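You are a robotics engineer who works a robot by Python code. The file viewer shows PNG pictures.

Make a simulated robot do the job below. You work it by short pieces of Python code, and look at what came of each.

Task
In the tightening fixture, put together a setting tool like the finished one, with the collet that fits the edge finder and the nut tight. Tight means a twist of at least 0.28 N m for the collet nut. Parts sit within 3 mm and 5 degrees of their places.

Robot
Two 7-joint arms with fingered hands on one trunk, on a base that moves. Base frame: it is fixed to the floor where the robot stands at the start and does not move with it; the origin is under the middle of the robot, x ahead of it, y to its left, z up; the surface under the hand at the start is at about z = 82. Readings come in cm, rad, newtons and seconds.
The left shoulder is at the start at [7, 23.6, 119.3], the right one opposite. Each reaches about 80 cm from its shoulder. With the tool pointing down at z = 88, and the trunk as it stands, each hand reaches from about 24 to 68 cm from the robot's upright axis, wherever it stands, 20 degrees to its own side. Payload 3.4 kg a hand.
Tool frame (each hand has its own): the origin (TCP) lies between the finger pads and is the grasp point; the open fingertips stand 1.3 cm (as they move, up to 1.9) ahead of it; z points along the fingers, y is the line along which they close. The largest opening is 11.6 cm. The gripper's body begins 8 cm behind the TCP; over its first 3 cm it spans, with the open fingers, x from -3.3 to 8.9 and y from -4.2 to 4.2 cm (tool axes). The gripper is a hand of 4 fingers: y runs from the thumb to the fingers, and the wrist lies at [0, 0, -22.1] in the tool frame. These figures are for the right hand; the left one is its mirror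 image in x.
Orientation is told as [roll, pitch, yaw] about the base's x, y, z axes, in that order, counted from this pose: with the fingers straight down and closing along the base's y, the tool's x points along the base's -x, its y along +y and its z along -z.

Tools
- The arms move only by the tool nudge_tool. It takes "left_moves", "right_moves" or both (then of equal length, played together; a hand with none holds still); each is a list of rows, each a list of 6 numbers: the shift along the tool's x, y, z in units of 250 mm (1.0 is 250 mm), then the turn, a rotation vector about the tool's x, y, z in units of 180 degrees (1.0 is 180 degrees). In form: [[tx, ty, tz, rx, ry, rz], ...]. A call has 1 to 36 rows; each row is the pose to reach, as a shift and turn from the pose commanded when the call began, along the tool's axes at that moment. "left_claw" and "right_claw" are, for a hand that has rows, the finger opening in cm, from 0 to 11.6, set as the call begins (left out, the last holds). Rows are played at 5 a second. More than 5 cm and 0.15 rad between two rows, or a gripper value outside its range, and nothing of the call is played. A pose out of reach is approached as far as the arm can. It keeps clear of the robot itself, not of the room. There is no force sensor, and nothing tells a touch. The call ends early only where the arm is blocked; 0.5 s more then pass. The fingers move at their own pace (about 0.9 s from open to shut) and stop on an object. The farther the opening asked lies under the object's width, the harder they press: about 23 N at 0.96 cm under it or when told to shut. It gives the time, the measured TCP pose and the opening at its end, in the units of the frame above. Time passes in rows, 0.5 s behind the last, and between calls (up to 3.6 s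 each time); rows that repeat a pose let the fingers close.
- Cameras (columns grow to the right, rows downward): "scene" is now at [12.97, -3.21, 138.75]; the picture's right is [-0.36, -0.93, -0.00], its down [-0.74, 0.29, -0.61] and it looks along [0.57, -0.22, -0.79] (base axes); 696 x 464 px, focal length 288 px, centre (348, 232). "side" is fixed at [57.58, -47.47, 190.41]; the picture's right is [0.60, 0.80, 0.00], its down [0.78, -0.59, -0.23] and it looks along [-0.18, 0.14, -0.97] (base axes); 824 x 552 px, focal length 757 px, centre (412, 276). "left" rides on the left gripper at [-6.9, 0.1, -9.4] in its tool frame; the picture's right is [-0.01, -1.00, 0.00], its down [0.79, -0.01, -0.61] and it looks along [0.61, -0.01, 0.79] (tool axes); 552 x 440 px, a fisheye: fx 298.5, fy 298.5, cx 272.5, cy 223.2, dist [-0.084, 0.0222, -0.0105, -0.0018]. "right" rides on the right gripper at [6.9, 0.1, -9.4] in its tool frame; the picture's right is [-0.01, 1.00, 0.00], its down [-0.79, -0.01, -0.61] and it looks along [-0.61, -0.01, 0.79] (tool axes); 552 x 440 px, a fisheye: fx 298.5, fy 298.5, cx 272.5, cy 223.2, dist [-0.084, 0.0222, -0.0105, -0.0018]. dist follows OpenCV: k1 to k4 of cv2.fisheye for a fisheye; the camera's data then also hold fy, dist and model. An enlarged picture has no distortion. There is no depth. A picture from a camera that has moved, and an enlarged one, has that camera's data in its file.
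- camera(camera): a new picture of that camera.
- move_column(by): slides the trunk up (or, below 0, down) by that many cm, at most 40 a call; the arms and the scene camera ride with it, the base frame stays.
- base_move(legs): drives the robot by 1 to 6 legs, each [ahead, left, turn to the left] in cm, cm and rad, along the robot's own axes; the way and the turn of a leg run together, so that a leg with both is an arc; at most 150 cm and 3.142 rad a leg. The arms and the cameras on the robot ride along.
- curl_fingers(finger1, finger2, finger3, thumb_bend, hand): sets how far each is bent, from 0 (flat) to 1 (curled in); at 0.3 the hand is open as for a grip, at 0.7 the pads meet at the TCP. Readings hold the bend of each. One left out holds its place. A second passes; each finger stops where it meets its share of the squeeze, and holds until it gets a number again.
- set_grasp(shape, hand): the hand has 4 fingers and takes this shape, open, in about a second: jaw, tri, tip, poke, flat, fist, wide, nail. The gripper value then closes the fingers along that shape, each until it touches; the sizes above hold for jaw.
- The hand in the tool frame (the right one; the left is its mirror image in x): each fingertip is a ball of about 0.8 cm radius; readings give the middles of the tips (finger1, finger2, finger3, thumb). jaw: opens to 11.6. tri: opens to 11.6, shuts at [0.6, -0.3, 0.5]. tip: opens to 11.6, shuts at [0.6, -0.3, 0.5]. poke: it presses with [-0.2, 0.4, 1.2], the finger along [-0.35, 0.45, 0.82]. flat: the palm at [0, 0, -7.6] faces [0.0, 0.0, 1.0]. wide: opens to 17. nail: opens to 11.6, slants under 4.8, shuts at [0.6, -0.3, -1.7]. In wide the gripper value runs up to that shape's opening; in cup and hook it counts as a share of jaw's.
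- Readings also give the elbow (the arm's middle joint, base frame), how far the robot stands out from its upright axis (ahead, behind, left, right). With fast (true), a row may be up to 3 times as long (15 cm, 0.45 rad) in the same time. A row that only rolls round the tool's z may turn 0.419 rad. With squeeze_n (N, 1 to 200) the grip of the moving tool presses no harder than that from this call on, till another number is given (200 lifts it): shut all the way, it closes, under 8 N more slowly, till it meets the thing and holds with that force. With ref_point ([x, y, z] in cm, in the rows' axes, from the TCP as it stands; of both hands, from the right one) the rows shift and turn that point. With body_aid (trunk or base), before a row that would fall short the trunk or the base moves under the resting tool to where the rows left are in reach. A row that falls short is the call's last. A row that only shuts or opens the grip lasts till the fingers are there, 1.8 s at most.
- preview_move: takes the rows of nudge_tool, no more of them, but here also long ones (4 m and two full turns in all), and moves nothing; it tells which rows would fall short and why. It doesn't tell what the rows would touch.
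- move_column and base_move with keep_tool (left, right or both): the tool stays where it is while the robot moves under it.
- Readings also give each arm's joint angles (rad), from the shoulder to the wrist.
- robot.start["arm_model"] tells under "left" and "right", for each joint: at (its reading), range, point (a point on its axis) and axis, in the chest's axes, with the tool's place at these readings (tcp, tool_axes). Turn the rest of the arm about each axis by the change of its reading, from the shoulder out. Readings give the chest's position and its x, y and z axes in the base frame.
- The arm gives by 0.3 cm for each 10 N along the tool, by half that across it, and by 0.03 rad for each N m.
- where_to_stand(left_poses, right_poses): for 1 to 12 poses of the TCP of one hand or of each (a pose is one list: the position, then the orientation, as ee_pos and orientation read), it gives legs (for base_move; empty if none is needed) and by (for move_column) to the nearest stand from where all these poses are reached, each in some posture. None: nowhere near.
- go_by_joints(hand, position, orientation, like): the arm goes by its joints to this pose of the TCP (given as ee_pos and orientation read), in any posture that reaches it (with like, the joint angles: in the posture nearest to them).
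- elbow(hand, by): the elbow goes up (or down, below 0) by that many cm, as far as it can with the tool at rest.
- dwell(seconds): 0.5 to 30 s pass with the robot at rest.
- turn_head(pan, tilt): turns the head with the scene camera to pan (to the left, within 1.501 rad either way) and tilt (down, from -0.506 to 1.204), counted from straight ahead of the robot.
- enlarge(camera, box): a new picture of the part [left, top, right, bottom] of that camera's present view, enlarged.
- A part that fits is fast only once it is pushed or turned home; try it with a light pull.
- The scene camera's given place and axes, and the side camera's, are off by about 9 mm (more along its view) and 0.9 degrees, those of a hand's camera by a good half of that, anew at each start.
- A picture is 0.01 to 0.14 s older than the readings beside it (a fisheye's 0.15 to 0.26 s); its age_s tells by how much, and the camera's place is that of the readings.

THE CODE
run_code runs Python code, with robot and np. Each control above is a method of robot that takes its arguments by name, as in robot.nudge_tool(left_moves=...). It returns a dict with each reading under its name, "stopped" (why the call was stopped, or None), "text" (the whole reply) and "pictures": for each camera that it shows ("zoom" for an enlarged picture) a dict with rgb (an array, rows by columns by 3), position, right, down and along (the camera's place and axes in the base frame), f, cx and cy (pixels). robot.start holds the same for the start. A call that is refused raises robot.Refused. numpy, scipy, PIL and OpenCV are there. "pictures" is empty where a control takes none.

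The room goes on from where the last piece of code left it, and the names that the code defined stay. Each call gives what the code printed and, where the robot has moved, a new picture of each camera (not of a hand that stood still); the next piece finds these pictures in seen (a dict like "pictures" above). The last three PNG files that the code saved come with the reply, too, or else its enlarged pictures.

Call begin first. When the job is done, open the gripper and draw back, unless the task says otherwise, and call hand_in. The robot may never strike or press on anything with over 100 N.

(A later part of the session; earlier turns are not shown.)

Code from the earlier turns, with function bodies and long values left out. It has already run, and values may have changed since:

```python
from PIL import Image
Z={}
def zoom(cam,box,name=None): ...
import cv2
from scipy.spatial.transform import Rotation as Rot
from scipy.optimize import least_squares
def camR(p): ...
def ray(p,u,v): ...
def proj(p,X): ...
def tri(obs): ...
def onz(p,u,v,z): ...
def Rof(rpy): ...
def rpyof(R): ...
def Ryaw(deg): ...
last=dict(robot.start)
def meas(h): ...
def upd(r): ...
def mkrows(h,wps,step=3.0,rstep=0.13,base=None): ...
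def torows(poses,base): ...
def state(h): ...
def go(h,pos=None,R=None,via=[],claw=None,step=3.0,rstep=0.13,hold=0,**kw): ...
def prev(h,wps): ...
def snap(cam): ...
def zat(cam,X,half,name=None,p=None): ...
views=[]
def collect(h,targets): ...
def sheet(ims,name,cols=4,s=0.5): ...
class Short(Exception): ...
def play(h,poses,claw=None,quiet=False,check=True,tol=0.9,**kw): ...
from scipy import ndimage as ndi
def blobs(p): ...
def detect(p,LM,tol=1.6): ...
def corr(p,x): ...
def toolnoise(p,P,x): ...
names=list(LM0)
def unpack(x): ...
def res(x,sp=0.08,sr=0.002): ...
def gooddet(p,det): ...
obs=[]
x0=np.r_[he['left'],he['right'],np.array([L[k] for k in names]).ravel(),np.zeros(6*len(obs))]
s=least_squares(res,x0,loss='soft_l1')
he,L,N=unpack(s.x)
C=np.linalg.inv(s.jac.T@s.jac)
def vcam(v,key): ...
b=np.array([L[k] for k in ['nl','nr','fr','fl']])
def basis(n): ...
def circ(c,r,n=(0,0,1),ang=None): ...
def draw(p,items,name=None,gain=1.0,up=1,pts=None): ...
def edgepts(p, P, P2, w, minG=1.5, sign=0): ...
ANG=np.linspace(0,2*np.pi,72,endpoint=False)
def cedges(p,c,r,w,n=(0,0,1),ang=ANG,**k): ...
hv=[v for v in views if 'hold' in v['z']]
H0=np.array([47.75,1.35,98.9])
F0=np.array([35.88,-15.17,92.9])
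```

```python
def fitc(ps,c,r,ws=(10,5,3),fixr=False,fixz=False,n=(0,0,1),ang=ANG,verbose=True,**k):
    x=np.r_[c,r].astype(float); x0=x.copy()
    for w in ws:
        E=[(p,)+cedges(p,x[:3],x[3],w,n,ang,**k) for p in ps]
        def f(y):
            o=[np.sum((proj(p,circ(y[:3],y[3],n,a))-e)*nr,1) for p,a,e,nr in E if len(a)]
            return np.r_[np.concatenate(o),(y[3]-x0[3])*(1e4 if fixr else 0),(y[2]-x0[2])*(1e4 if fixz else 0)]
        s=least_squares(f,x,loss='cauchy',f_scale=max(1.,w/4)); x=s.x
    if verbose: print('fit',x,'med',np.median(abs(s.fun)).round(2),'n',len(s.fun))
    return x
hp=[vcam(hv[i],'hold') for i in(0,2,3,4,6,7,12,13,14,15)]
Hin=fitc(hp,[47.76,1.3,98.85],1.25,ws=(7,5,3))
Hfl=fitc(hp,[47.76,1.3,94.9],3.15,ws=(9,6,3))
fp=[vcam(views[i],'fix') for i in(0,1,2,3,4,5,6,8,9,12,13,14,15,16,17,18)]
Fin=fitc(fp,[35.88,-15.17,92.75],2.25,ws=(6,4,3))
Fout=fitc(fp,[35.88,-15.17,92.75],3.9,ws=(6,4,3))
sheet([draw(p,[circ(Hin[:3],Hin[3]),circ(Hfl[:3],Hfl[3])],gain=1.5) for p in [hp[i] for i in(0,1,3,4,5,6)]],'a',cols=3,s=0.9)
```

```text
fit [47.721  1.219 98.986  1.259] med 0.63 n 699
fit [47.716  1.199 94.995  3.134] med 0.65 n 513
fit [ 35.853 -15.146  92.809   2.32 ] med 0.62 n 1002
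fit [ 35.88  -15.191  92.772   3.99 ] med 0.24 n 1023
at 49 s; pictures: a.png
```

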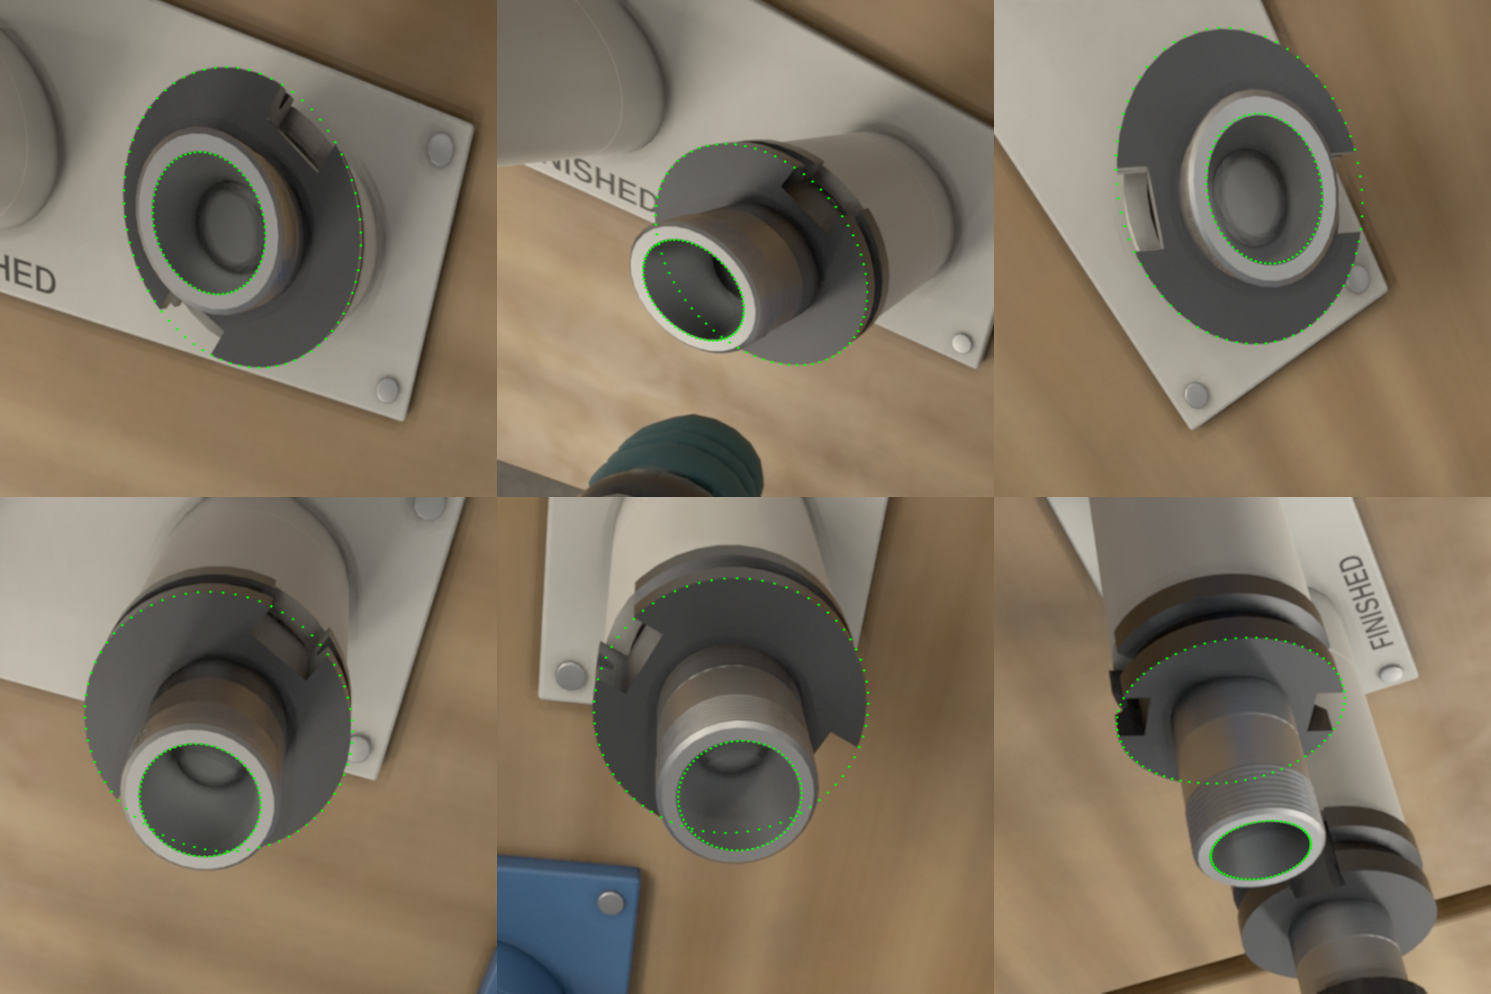

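```python
p=hp[3]
cs=[onz(p,(u-994)/0.9,v/0.9,95.0) for u,v in [(1117,169),(1138,251),(1354,152),(1360,233),(1146,167),(1163,249)]]
for c in cs: print(c-Hfl[:3])
d=(cs[0]+cs[1]-cs[2]-cs[3])/2; print('slot dir',np.degrees(np.arctan2(d[1],d[0])),'width',np.linalg.norm(cs[0]-cs[1]),np.linalg.norm(cs[2]-cs[3]))
p=hp[0]
cs=[onz(p,u/0.9,v/0.9,95.0) for u,v in [(280,89),(337,147),(161,308),(211,355)]]
d=(cs[0]+cs[1]-cs[2]-cs[3])/2; print('slot dir',np.degrees(np.arctan2(d[1],d[0])),'width',np.linalg.norm(cs[0]-cs[1]),np.linalg.norm(cs[2]-cs[3]))
def register(items,x0=np.zeros(6),ws=(8,4,3),sp=0.9,sr=0.015):
    # items: (picture, circles, points{name:(X,uv)})
    x=np.array(x0,float)
    for w in ws:
        E=[(p,c)+cedges(corr(p,x),c[:3],c[3],w) for p,cs,pts in items for c in cs]
        def f(y):
            o=[0.35*np.sum((proj(corr(p,y),circ(c[:3],c[3],ang=a))-e)*nr,1) for p,c,a,e,nr in E if len(a)]
            o+=[(proj(corr(p,y),np.array(X))[0]-uv)*wt for p,cs,pts in items for X,uv,wt in pts]
            return np.r_[np.concatenate(o),y[:3]/sp,y[3:]/sr]
        s=least_squares(f,x,loss='soft_l1',f_scale=0.5); x=s.x
    return x,np.median(abs(s.fun))
def fixpts(p,q=None,tol=1.6):
    g=gooddet(p,detect(q or p,L,tol)); return [(L[k],np.array(uv),1. if k[0]!='k' else 0.3) for k,uv in g.items()]
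SD=register([(Z['sd_fix'],[],fixpts(Z['sd_fix'])),(Z['sd_stand'],[],[(Hin[:3],np.array([340,236]),1)])],ws=(1,)); print(SD)
SD=register([(Z['sd_fix'],[Fout],fixpts(Z['sd_fix'])),(Z['sd_stand'],[Hin,Hfl],[])],SD[0]); print(SD); SD=SD[0]
SC=register([(Z['sc_fix'],[],fixpts(Z['sc_fix'])),(Z['sc_stand'],[],[(Hin[:3],np.array([424,138]),1)])],ws=(1,)); print(SC)
SC=register([(Z['sc_fix'],[Fout],fixpts(Z['sc_fix'])),(Z['sc_stand'],[Hin,Hfl],[])],SC[0]); print(SC); SC=SC[0]
Zc={k:corr(v,SD if k.startswith('sd') else SC) for k,v in Z.items() if k[:3] in('sd_','sc_')}
for n,o in {
 'fintip':[('sc_stand',92,69),('sd_stand',698,51)],
 'finnut':[('sc_stand',143,138),('sd_stand',644,105)],
 'col_small':[('sc_rack',212,228),('sd_rack',610,177)],
 'col_big':[('sc_rack',369,214),('sd_rack',398,261)],
 'eftip':[('sc_rack',576,128),('sd_rack',162,315)],
 'efhole':[('sc_rack',497,242),('sd_rack',196,364)],
 'nut':[('sc_nut',334,202),('sd_nut',424,272)],
 }.items(): print(n,*tri([(Zc[k],u,v) for k,u,v in o]))
```

```text
[-1.768  2.561  0.005]
[-2.76   1.279  0.005]
[ 2.793 -1.345  0.005]
[ 1.719 -2.606  0.005]
[-1.235  2.103  0.005]
[-2.277  0.859  0.005]
slot dir 139.24159210945862 width 1.6209738418501791 1.65650249341794
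slot dir -40.792963418499355 width 1.703231483898235 1.654081421829189
(array([ 0.118, -0.449,  0.043,  0.003,  0.001,  0.01 ]), np.float64(0.12666861299912402))
(array([ 0.161, -0.632, -0.04 ,  0.001,  0.   ,  0.01 ]), np.float64(0.052846563826240645))
(array([-0.167, -0.021, -0.638,  0.014, -0.016,  0.004]), np.float64(0.3614763487295846))
(array([-0.036,  0.408, -0.606,  0.02 , -0.018,  0.004]), np.float64(0.05252544617900013))
fintip [ 50.898  12.729 105.137] [0.01, 0.01]
finnut [ 50.903  12.769 100.549] [0.06, 0.06]
col_small [ 37.785 -34.386  87.298] [0.01, 0.01]
col_big [ 36.18  -40.144  87.3  ] [0.01, 0.01]
eftip [ 34.559 -45.936  91.731] [0.02, 0.02]
efhole [ 34.555 -45.915  84.517] [0.01, 0.01]
nut [ 67.714 -23.852  85.521] [0.0, 0.0]
at 49 s; pictures: none, as the robot has not moved
```

```python
go('right',[40,-30,110],30)
go('right',[36,-45,112],0)
go('left',[47.72,1.2,110],-40.8,via=[([44,8,116],Ryaw(-20))])
def tips(h): return np.array(last[h+'_fingertips'])
for w in (9,7,5,3,1.5):
    go('left',claw=w,hold=3,quiet=True); print(w,last['left_width'],tips('left').tolist())
go('left',claw=8.5,hold=3)
print(last['text'])
```

```text
right t 50.5 pos [ 40.15 -30.06 109.9 ] rpy [ 0.34 -0.4  29.85] err [ 0.15 -0.06 -0.1 ] rerr [ 0.5  -0.18 -0.15] w 11.6 j [-0.33  2.08  0.56  2.01 -1.06  1.51  1.7 ]
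right t 53.0 pos [ 36.24 -44.8  111.72] rpy [ 0.46  0.   -0.29] err [ 0.24  0.2  -0.28] rerr [ 0.46 -0.   -0.29] w 11.6 j [ 0.44  1.81 -0.13  1.87 -1.25  1.8   1.85]
left t 55.6 pos [ 47.72   1.06 110.29] rpy [  0.23   0.11 -40.62] err [ 0.   -0.14  0.29] rerr [ 0.25 -0.06  0.18] w 11.59 j [ 1.86  0.25 -1.54  1.4  -1.31  1.72 -1.11]
9 9.11 [[-1.9, 5.18, 0.45], [1.91, 5.15, 0.48], [1.94, -5.17, 0.49], [-1.87, -5.31, 0.51]]
7 6.95 [[-1.97, 4.29, 0.52], [1.91, 4.28, 0.49], [1.86, -4.34, 0.51], [-1.89, -4.25, 0.32]]
5 5.02 [[-1.93, 3.28, 0.44], [1.85, 3.35, 0.4], [1.89, -3.29, 0.39], [-1.88, -3.29, 0.5]]
3 3.09 [[-1.87, 2.35, 0.33], [1.88, 2.28, 0.48], [1.88, -2.31, 0.45], [-1.99, -2.29, 0.45]]
1.5 1.43 [[-1.87, 1.41, 0.54], [1.96, 1.44, 0.47], [1.85, -1.54, 0.49], [-1.96, -1.46, 0.52]]
left t 65.5 pos [ 47.73   1.03 110.27] rpy [  0.23   0.   -40.62] err [ 0.01 -0.17  0.27] rerr [ 0.17 -0.15  0.18] w 8.52 j [ 1.86  0.26 -1.54  1.4  -1.31  1.72 -1.11]
t: 65.5
left_ee_pos: [47.73, 1.03, 110.27]
left_orientation: [0.004, 0.0, -0.709]
left_width: 8.52
left_shape: jaw
left_bend: [0.41, 0.41, 0.41, 0.41]
left_fingertips: [[-1.91, 5.05, 0.5], [1.91, 4.9, 0.53], [1.88, -4.97, 0.55], [-1.94, -4.99, 0.45]]
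left_joint angles: [1.864, 0.255, -1.543, 1.398, -1.312, 1.717, -1.114]
left_elbow: [32.79, 27.39, 127.36]
right_ee_pos: [36.18, -44.89, 111.64]
right_orientation: [0.008, 0.0, -0.005]
right_width: 11.6
right_shape: jaw
right_bend: [0.3, 0.3, 0.3, 0.3]
right_fingertips: [[1.87, 6.6, 0.46], [-1.89, 6.56, 0.5], [-1.91, -6.59, 0.49], [1.96, -6.63, 0.51]]
right_joint angles: [0.45, 1.81, -0.134, 1.88, -1.253, 1.803, 1.852]
right_elbow: [7.0, -50.32, 126.25]
left joints allow a turn about the tool's z of: [1.745, -4.538]
trunk travel left (down, up): [-70.0, 24.0]
robot x, y, heading: [-0.04, 0.18, 0.001]
stands out: [55.6, 26.3, 33.7, 57.0]
chest position: [0.26, -0.13, 119.39]
chest axes: [[1.0, 0.0, -0.0024], [0.0, 1.0, 0.0015], [0.0024, -0.0015, 1.0]]
head pan, tilt: [-0.374, 0.913]
at 66 s; pictures: scene, right, left, side
```

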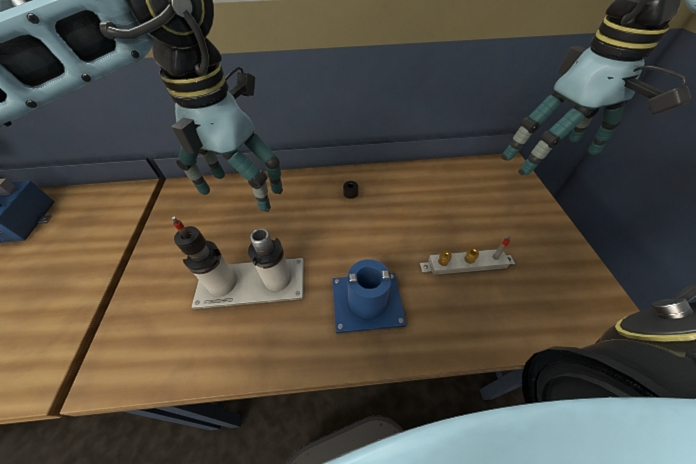

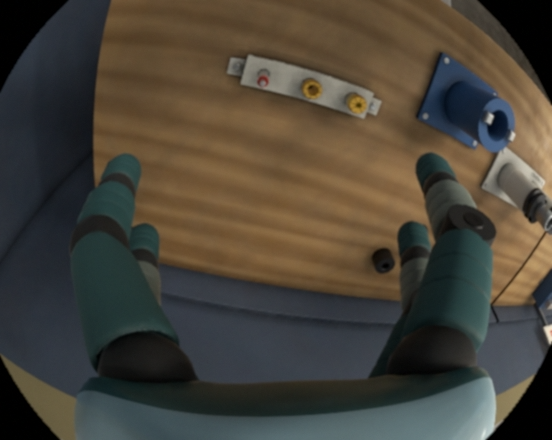

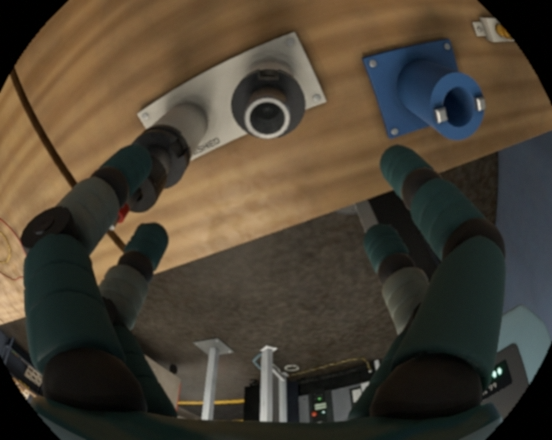

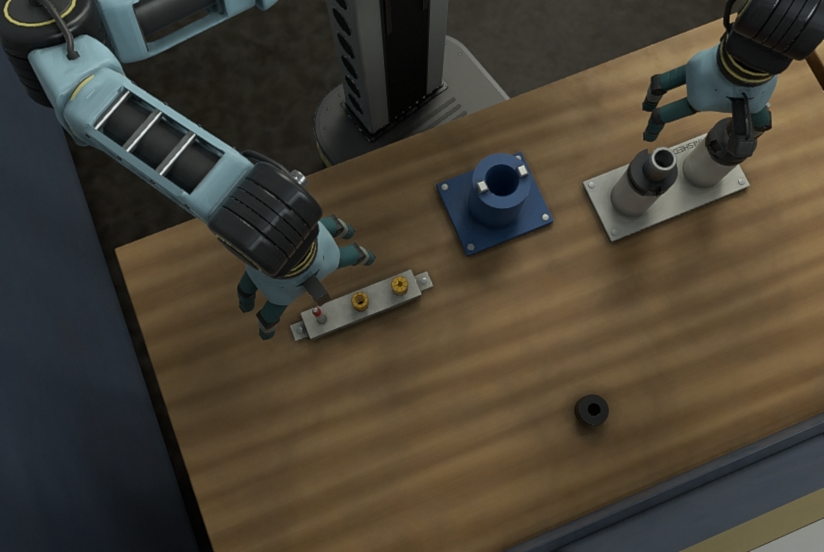

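```python
def sphere(p,c,r):
    d=np.array(c)-p['position']; D=np.linalg.norm(d); d/=D
    return circ(c-d*r*r/D,r*np.sqrt(1-r*r/D/D),d)
def toolcam(p,h):
    # picture with the camera pose expressed in the tool frame (nominal mount + calibrated offset)
    q=dict(p); s=1 if h=='right' else -1
    q['position']=MOUNT[h][0]; q['right'],q['down'],q['along']=MOUNT[h][1].T
    return corr(q,he[h])
MOUNT={}
for h in('left','right'):
    vs=[v for v in views if v['hand']==h]
    MOUNT[h]=(np.mean([v['pose'][1].T@(v['full']['position']-v['pose'][0]) for v in vs],0), Rot.from_matrix([v['pose'][1].T@camR(v['full']) for v in vs]).mean().as_matrix())
    print(h,MOUNT[h], toolcam(vs[0]['full'],h)['position'])
ims=[]
for h,w in(('left',8.5),('right',11.6)):
    p=snap(h); P,R=meas(h)
    for sx,sy in((1,1),(1,-1),(-1,1),(-1,-1)):
        t=np.array([1.9*sx,(w/2+0.8)*sy,0.5]); z=zat(h,P+R@t,1.6,None,p); q=toolcam(z,h)
        ims.append(draw(q,[sphere(q,t,0.8)],gain=1.5))
sheet(ims,'a',cols=4,s=0.6)
# scene view of left fingertips
P,R=meas('left'); ps=snap('scene')
z=corr(zat('scene',P,7,None,ps),SC)
draw(z,[sphere(z,P+R@np.array([1.9*sx,5.05*sy,0.5]),0.8) for sx in(1,-1) for sy in(1,-1)],'b',gain=1.3,up=1.5)
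z=corr(zat('side',P,7,None),SD)
draw(z,[sphere(z,P+R@np.array([1.9*sx,5.05*sy,0.5]),0.8) for sx in(1,-1) for sy in(1,-1)],'c',gain=1.3,up=1.3)
print(ps['position'],ps['along'])
```

```text
left (array([-7.011,  0.004, -9.476]), array([[-0.009,  0.795,  0.606],
       [-1.   , -0.007, -0.005],
       [ 0.   , -0.606,  0.795]])) [-6.225 -0.247 -9.162]
right (array([ 7.001,  0.072, -9.537]), array([[-0.009, -0.795, -0.606],
       [ 1.   , -0.007, -0.006],
       [ 0.001, -0.606,  0.795]])) [  6.925  -0.315 -10.039]
[ 13.02  -3.22 138.77] [ 0.568 -0.222 -0.793]
at 66 s; pictures: a.png, b.png, c.png
```

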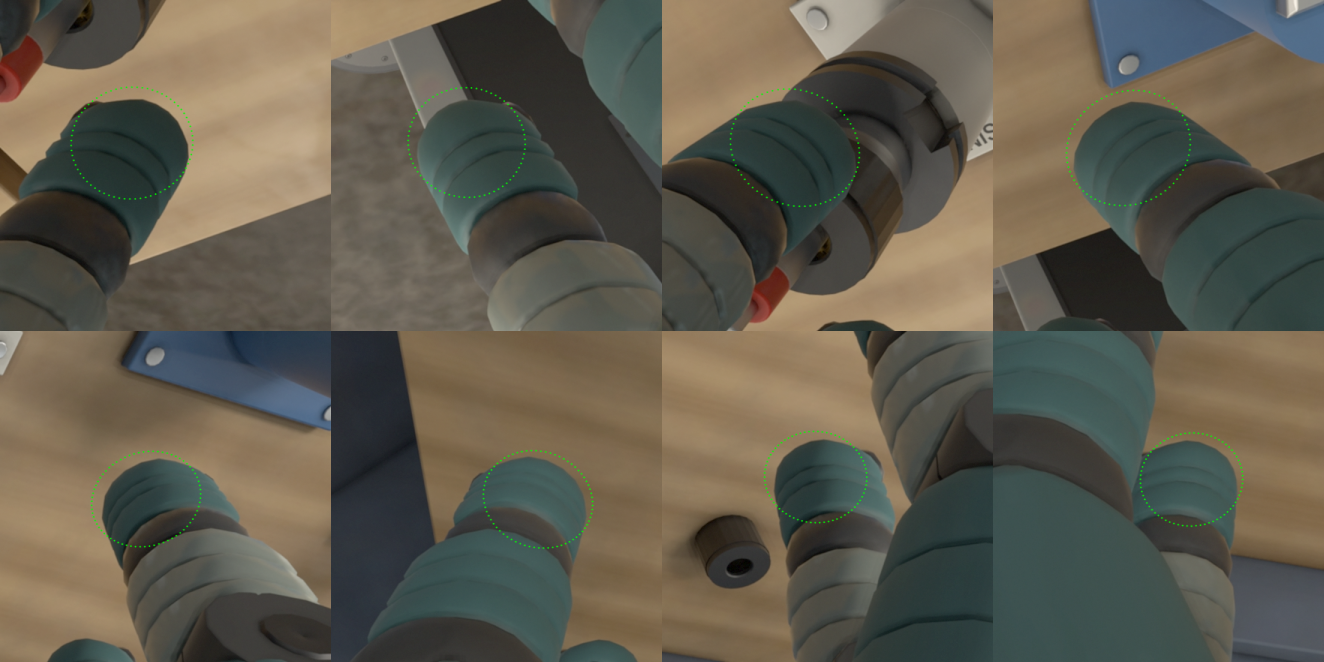

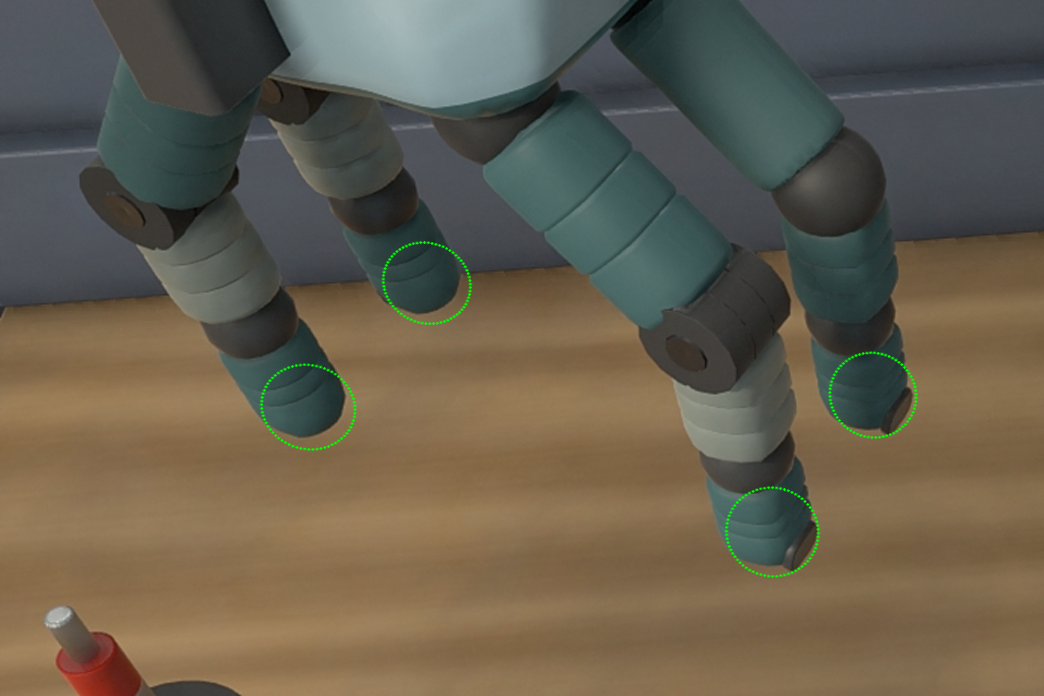

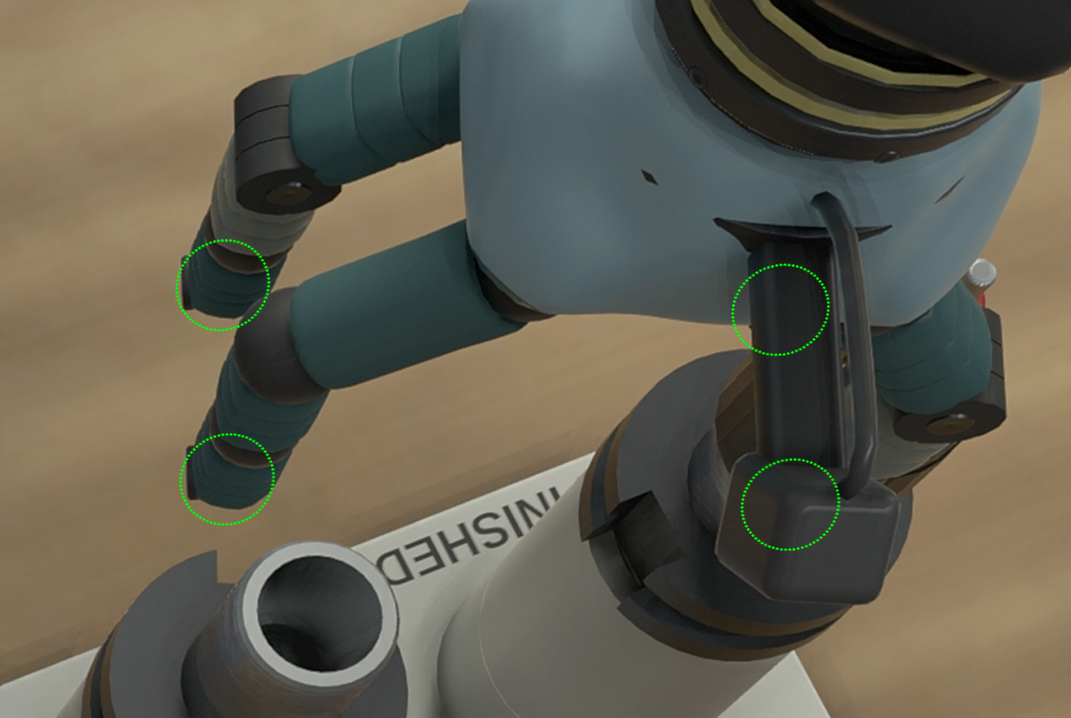

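```python
go('left',[47.72,1.2,99.5],-40.8,claw=7.8,step=2,hold=2)
def tz(h,t,half,name=None):
    p=snap(h); P,R=meas(h); z=zat(h,P+R@np.array(t,float),half,None,p); return toolcam(z,h)
def holder_in_hand(h,t0,name='a'):
    q=tz(h,t0,4.2)
    a=fitc([q],t0,1.259,ws=(16,8,3),fixr=True)
    b=fitc([q],np.r_[a[:2],a[2]+3.99],3.134,ws=(12,6,3),fixr=True)
    draw(q,[circ(a[:3],a[3]),circ(b[:3],b[3]),circ(b[:3]+[0,0,1.0],b[3],ang=np.linspace(2.2,4.1,20)),circ(b[:3]+[0,0,2.0],b[3],ang=np.linspace(2.2,4.1,20)),np.array([b[:3]+[-3.5,0.81,0],b[:3]+[3.5,0.81,0]]),np.array([b[:3]+[-3.5,-0.81,0],b[:3]+[3.5,-0.81,0]])],name,gain=1.5,up=1.6)
    return q,a,b
q,a,b=holder_in_hand('left',[0,0,0.55])
```

```text
left t 67.5 pos [47.75  1.16 99.74] rpy [  0.23   0.   -40.62] err [ 0.03 -0.04  0.24] rerr [ 0.17 -0.15  0.18] w 7.7 j [ 1.72  0.29 -1.67  1.5  -1.43  1.52 -1.08]
fit [-0.019  0.067  0.777  1.259] med 0.06 n 74
fit [-0.182  0.023  4.633  3.134] med 0.92 n 50
at 68 s; pictures: scene, left, side, a.png
```

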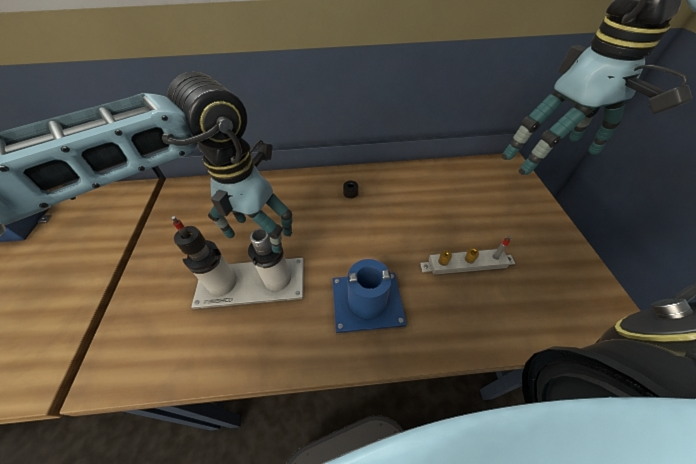

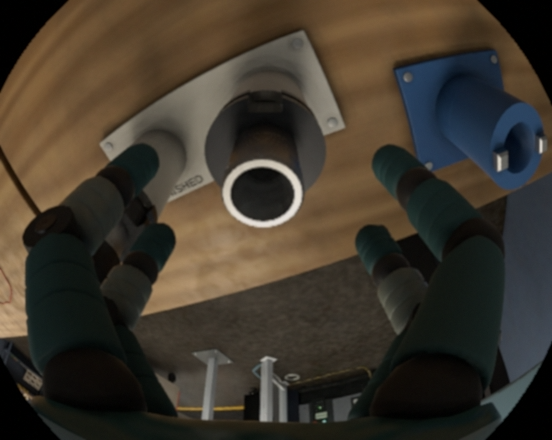

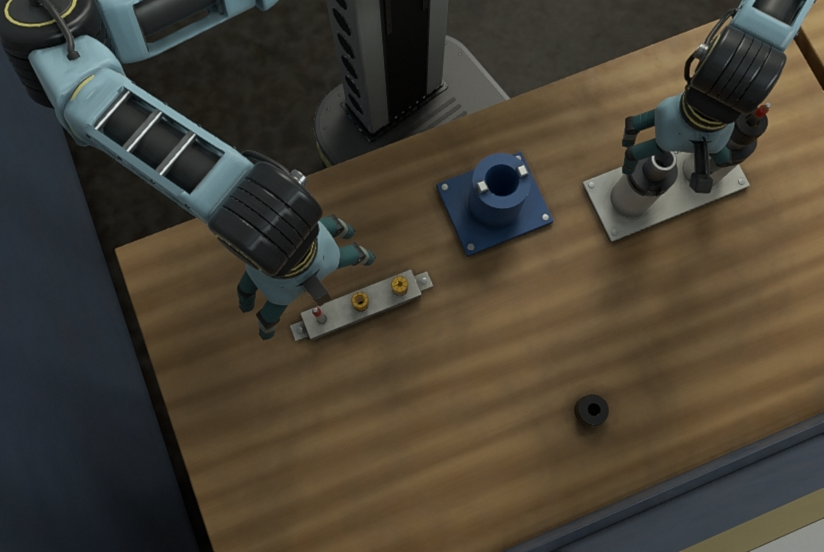

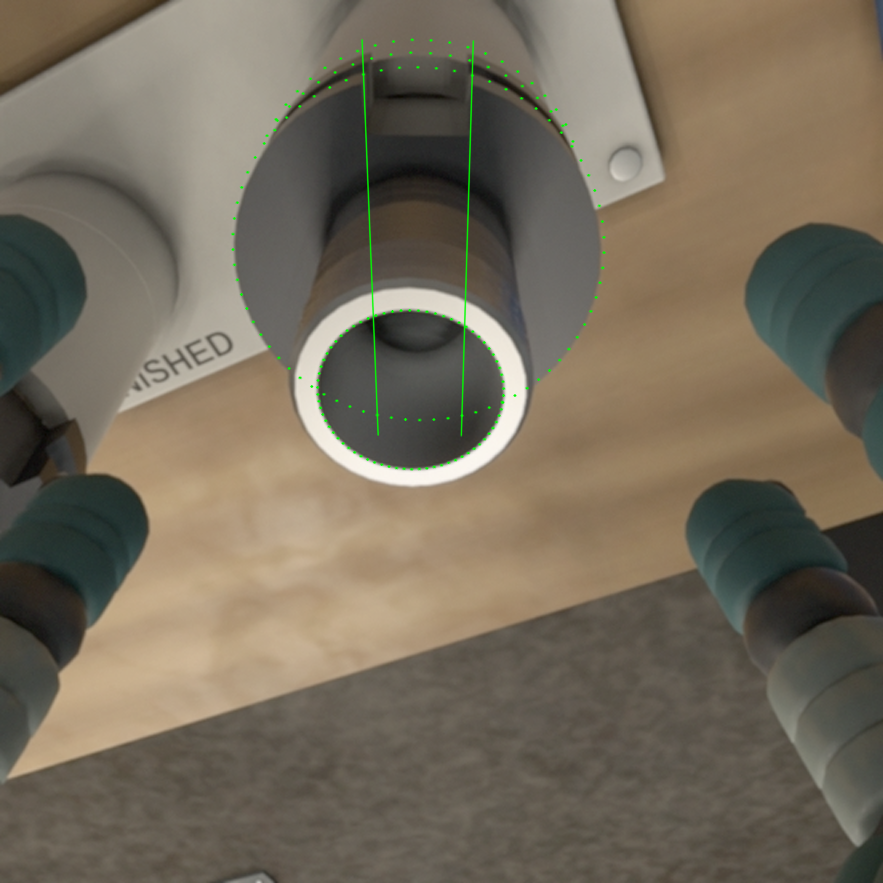

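```python
p=hp[7]
dv=p['position'][:2]-Hfl[:2]; dv/=np.linalg.norm(dv)
def vline(p,c,r,z0,z1):
    dv=p['position'][:2]-np.array(c[:2]); dv/=np.linalg.norm(dv); zs=np.arange(z0,z1,0.1)
    P=np.c_[np.tile(np.array(c[:2])+r*dv,(len(zs),1)),zs]; uv=proj(p,P)-0.5
    return zs,np.array([ndi.map_coordinates(p['rgb'][...,k].astype(float),[uv[:,1],uv[:,0]],order=1) for k in range(3)]).T
zs,col=vline(p,Hfl,3.15,92.2,95.5)
for z,c in zip(zs,col): print(round(z,1),c.round())
draw(p,[circ(Hfl[:3]-[0,0,dz],3.15,ang=np.linspace(-2.6,-1.4,14)) for dz in(0,1,2)],'a',gain=1.5,up=1.6)
```

```text
92.2 [83. 76. 69.]
92.3 [82. 76. 68.]
92.4 [81. 75. 68.]
92.5 [78. 73. 66.]
92.6 [75. 69. 62.]
92.7 [75. 69. 63.]
92.8 [65. 59. 53.]
92.9 [27. 22. 18.]
93.0 [26. 21. 19.]
93.1 [27. 23. 19.]
93.2 [28. 22. 19.]
93.3 [27. 22. 18.]
93.4 [27. 23. 20.]
93.5 [24. 21. 19.]
93.6 [21. 21. 21.]
93.7 [18. 19. 20.]
93.8 [18. 19. 19.]
93.9 [14. 14. 15.]
94.0 [8. 8. 8.]
94.1 [4. 3. 3.]
94.2 [6. 5. 6.]
94.3 [16. 14. 12.]
94.4 [26. 22. 20.]
94.5 [27. 23. 20.]
94.6 [26. 22. 19.]
94.7 [26. 21. 18.]
94.8 [26. 22. 19.]
94.9 [27. 23. 20.]
95.0 [32. 29. 27.]
95.1 [41. 40. 39.]
95.2 [40. 40. 39.]
95.3 [41. 42. 40.]
95.4 [40. 39. 40.]
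at 68 s; pictures: a.png
```

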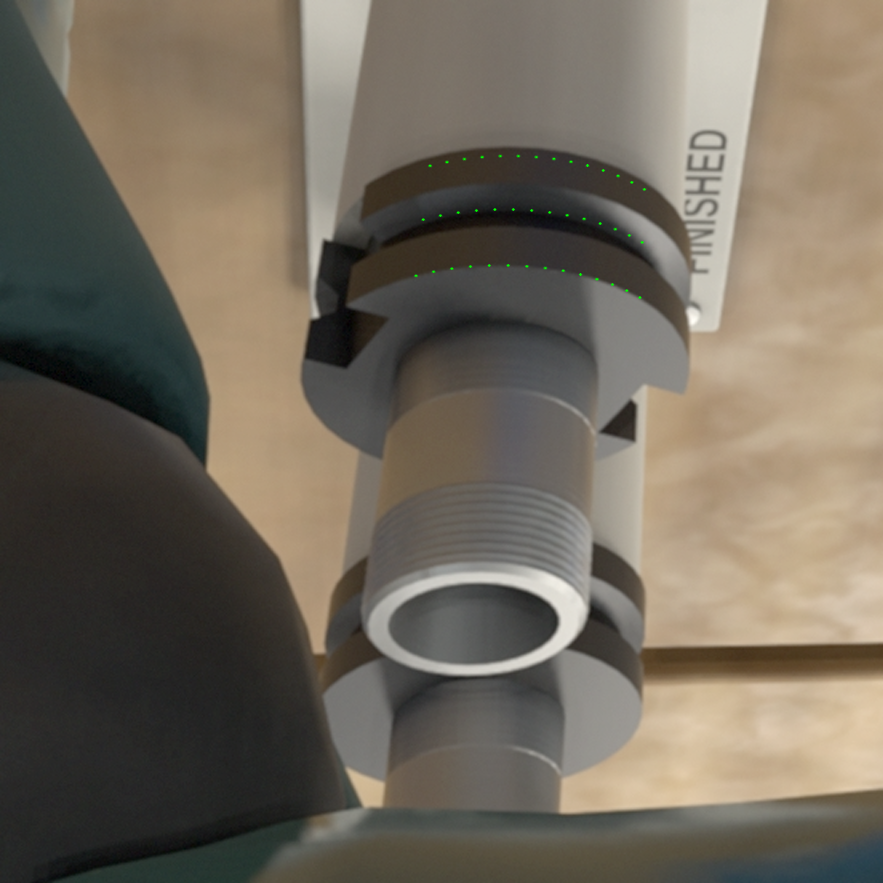

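```python
go('left',[47.72,1.2,94.2],step=1.5,hold=2)
q,a,b=holder_in_hand('left',[0,0,-4.55],'a')
go('left',claw=3.8,hold=6); print(tips('left'),last['left_bend'])
q,a,b=holder_in_hand('left',a[:3],'b')
```

```text
left t 68.9 pos [47.78  1.18 94.37] rpy [  0.23   0.11 -40.62] err [ 0.06 -0.02  0.17] rerr [ 0.25 -0.06  0.18] w 7.7 j [ 1.63  0.28 -1.73  1.49 -1.51  1.44 -1.07]
fit [ 0.163  0.081 -4.35   1.259] med 0.12 n 74
fit [ 0.061  0.046 -0.418  3.134] med 0.43 n 56
left t 71.3 pos [47.78  1.21 94.32] rpy [  0.     0.06 -40.85] err [0.06 0.01 0.12] rerr [ 0.04  0.04 -0.05] w 4.53 j [ 1.63  0.28 -1.73  1.49 -1.5   1.44 -1.08]
[[-1.91  3.08  0.5 ]
 [ 1.88  3.21  0.47]
 [ 1.96 -3.11  0.36]
 [-1.82 -2.87  0.4 ]] [0.54, 0.53, 0.54, 0.55]
fit [ 0.152  0.055 -4.612  1.259] med 0.09 n 74
fit [ 0.064  0.042 -0.686  3.134] med 0.6 n 57
at 71 s; pictures: scene, left, side, a.png, b.png
```

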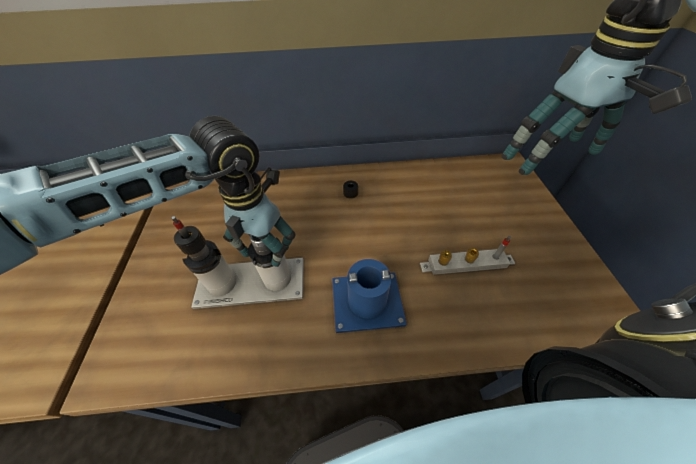

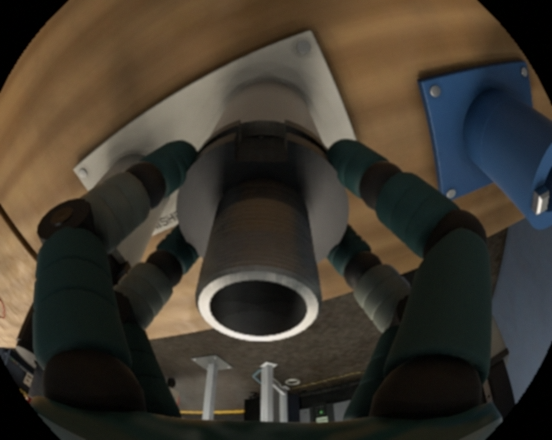

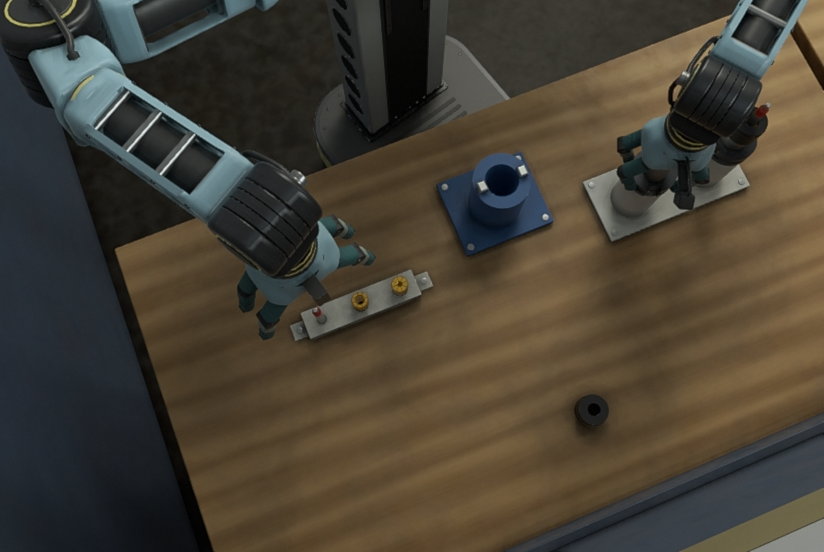

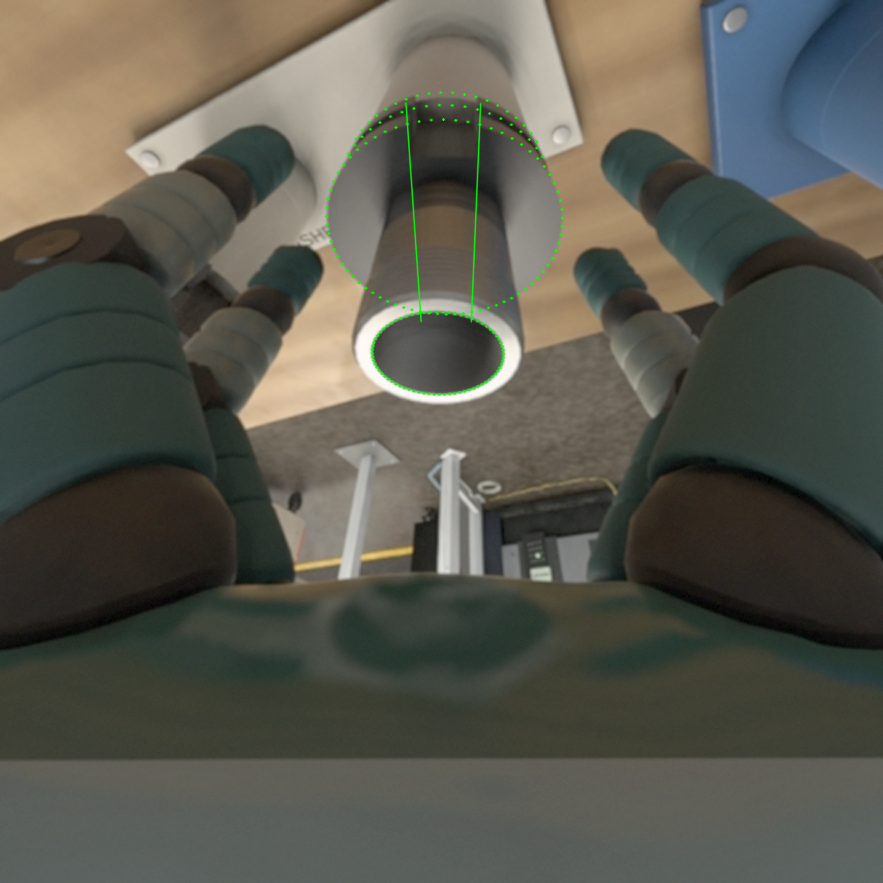

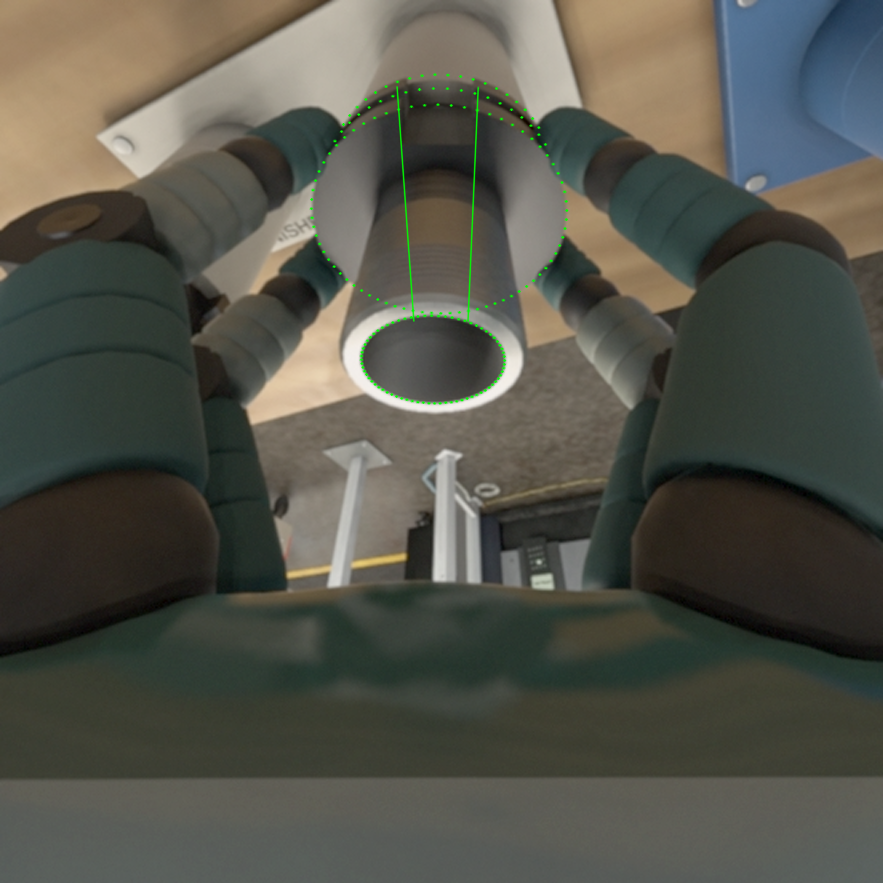

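```python
go('left',claw=3.0,hold=4)
go('left',[47.72,1.2,97],step=0.7,hold=2)
q,a,b=holder_in_hand('left',a[:3],'a')
go('left',[47.72,1.2,107],step=1.2,hold=3)
q,a,b=holder_in_hand('left',a[:3],'a')
z=corr(zat('scene',[47.7,1.2,101],9),SC); draw(z,[],'b')
```

```text
left t 72.5 pos [47.81  1.13 94.18] rpy [  0.     0.06 -40.74] err [ 0.09 -0.07 -0.02] rerr [0.04 0.04 0.06] w 4.52 j [ 1.63  0.28 -1.73  1.49 -1.5   1.44 -1.08]
left t 73.9 pos [47.83  1.4  97.26] rpy [ -0.17   0.   -40.68] err [0.11 0.2  0.26] rerr [-0.13  0.11  0.12] w 4.52 j [ 1.67  0.29 -1.69  1.51 -1.47  1.48 -1.08]
fit [ 0.198  0.07  -4.578  1.259] med 0.25 n 74
fit [ 0.1    0.048 -0.657  3.134] med 0.49 n 57
left t 76.9 pos [ 47.68   1.14 107.06] rpy [ -0.17   0.   -40.68] err [-0.04 -0.06  0.06] rerr [-0.13  0.11  0.12] w 4.52 j [ 1.82  0.28 -1.57  1.45 -1.34  1.66 -1.1 ]
fit [-0.461 -0.097 -5.117  1.259] med 0.64 n 63
fit [ 0.106  0.036 -0.655  3.134] med 0.46 n 57
at 77 s; pictures: scene, left, side, a.png, b.png
```

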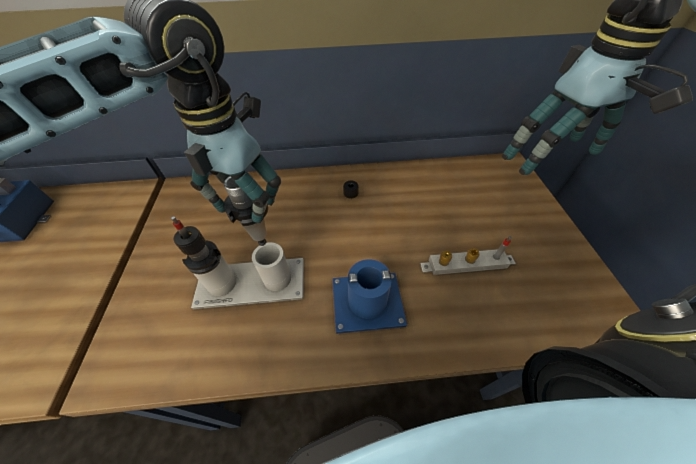

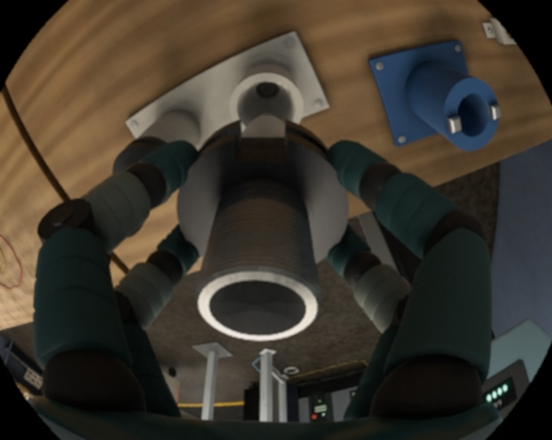

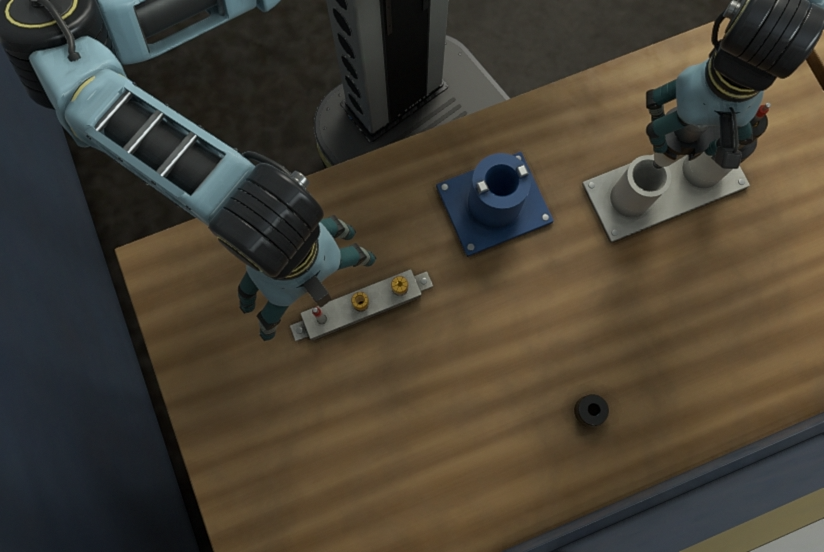

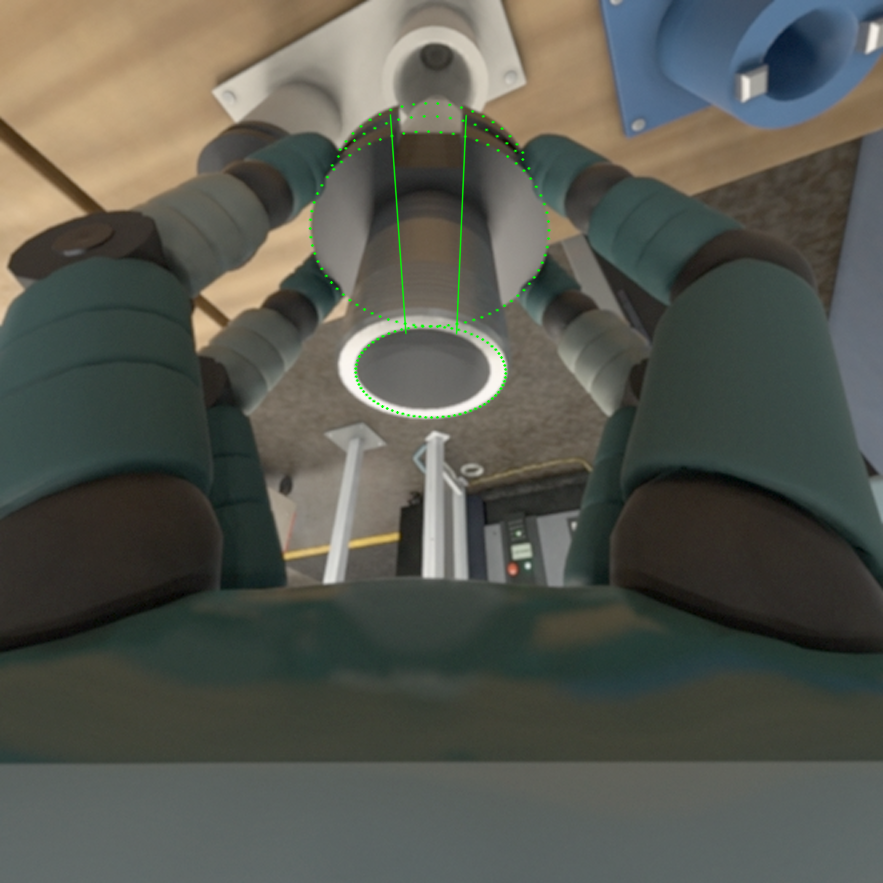

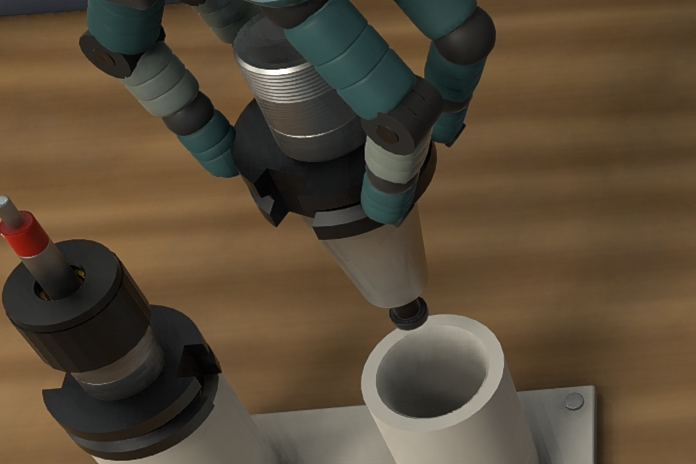

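```python
FC=np.array([35.88,-15.18])
go('left',[FC[0],FC[1],107],-105.6,step=1.5,rstep=0.08,hold=3)
go('left',[FC[0],FC[1],101],step=1.0,hold=3)
q,a,b=holder_in_hand('left',[0.15,0.055,-4.6],'a')
z=corr(zat('scene',[FC[0],FC[1],95],7),SC); draw(z,[circ(Fout[:3],Fout[3])],'b')
z=corr(zat('side',[FC[0],FC[1],95],7),SD); draw(z,[circ(Fout[:3],Fout[3])],'c')
```

```text
left t 82.1 pos [ 35.89 -15.12 107.17] rpy [   0.06   -0.06 -105.71] err [0.01 0.06 0.17] rerr [-0.07 -0.04 -0.11] w 4.51 j [ 1.81 -0.2  -1.48  1.34 -1.36  1.66 -1.85]
left t 84.6 pos [ 35.75 -15.08 100.98] rpy [   0.06   -0.06 -105.71] err [-0.13  0.1  -0.02] rerr [-0.07 -0.04 -0.11] w 4.51 j [ 1.71 -0.19 -1.58  1.4  -1.43  1.56 -1.83]
fit [ 0.18   0.078 -4.56   1.259] med 0.21 n 74
fit [ 0.087  0.055 -0.67   3.134] med 0.77 n 63
at 85 s; pictures: scene, left, side, a.png, b.png, c.png
```

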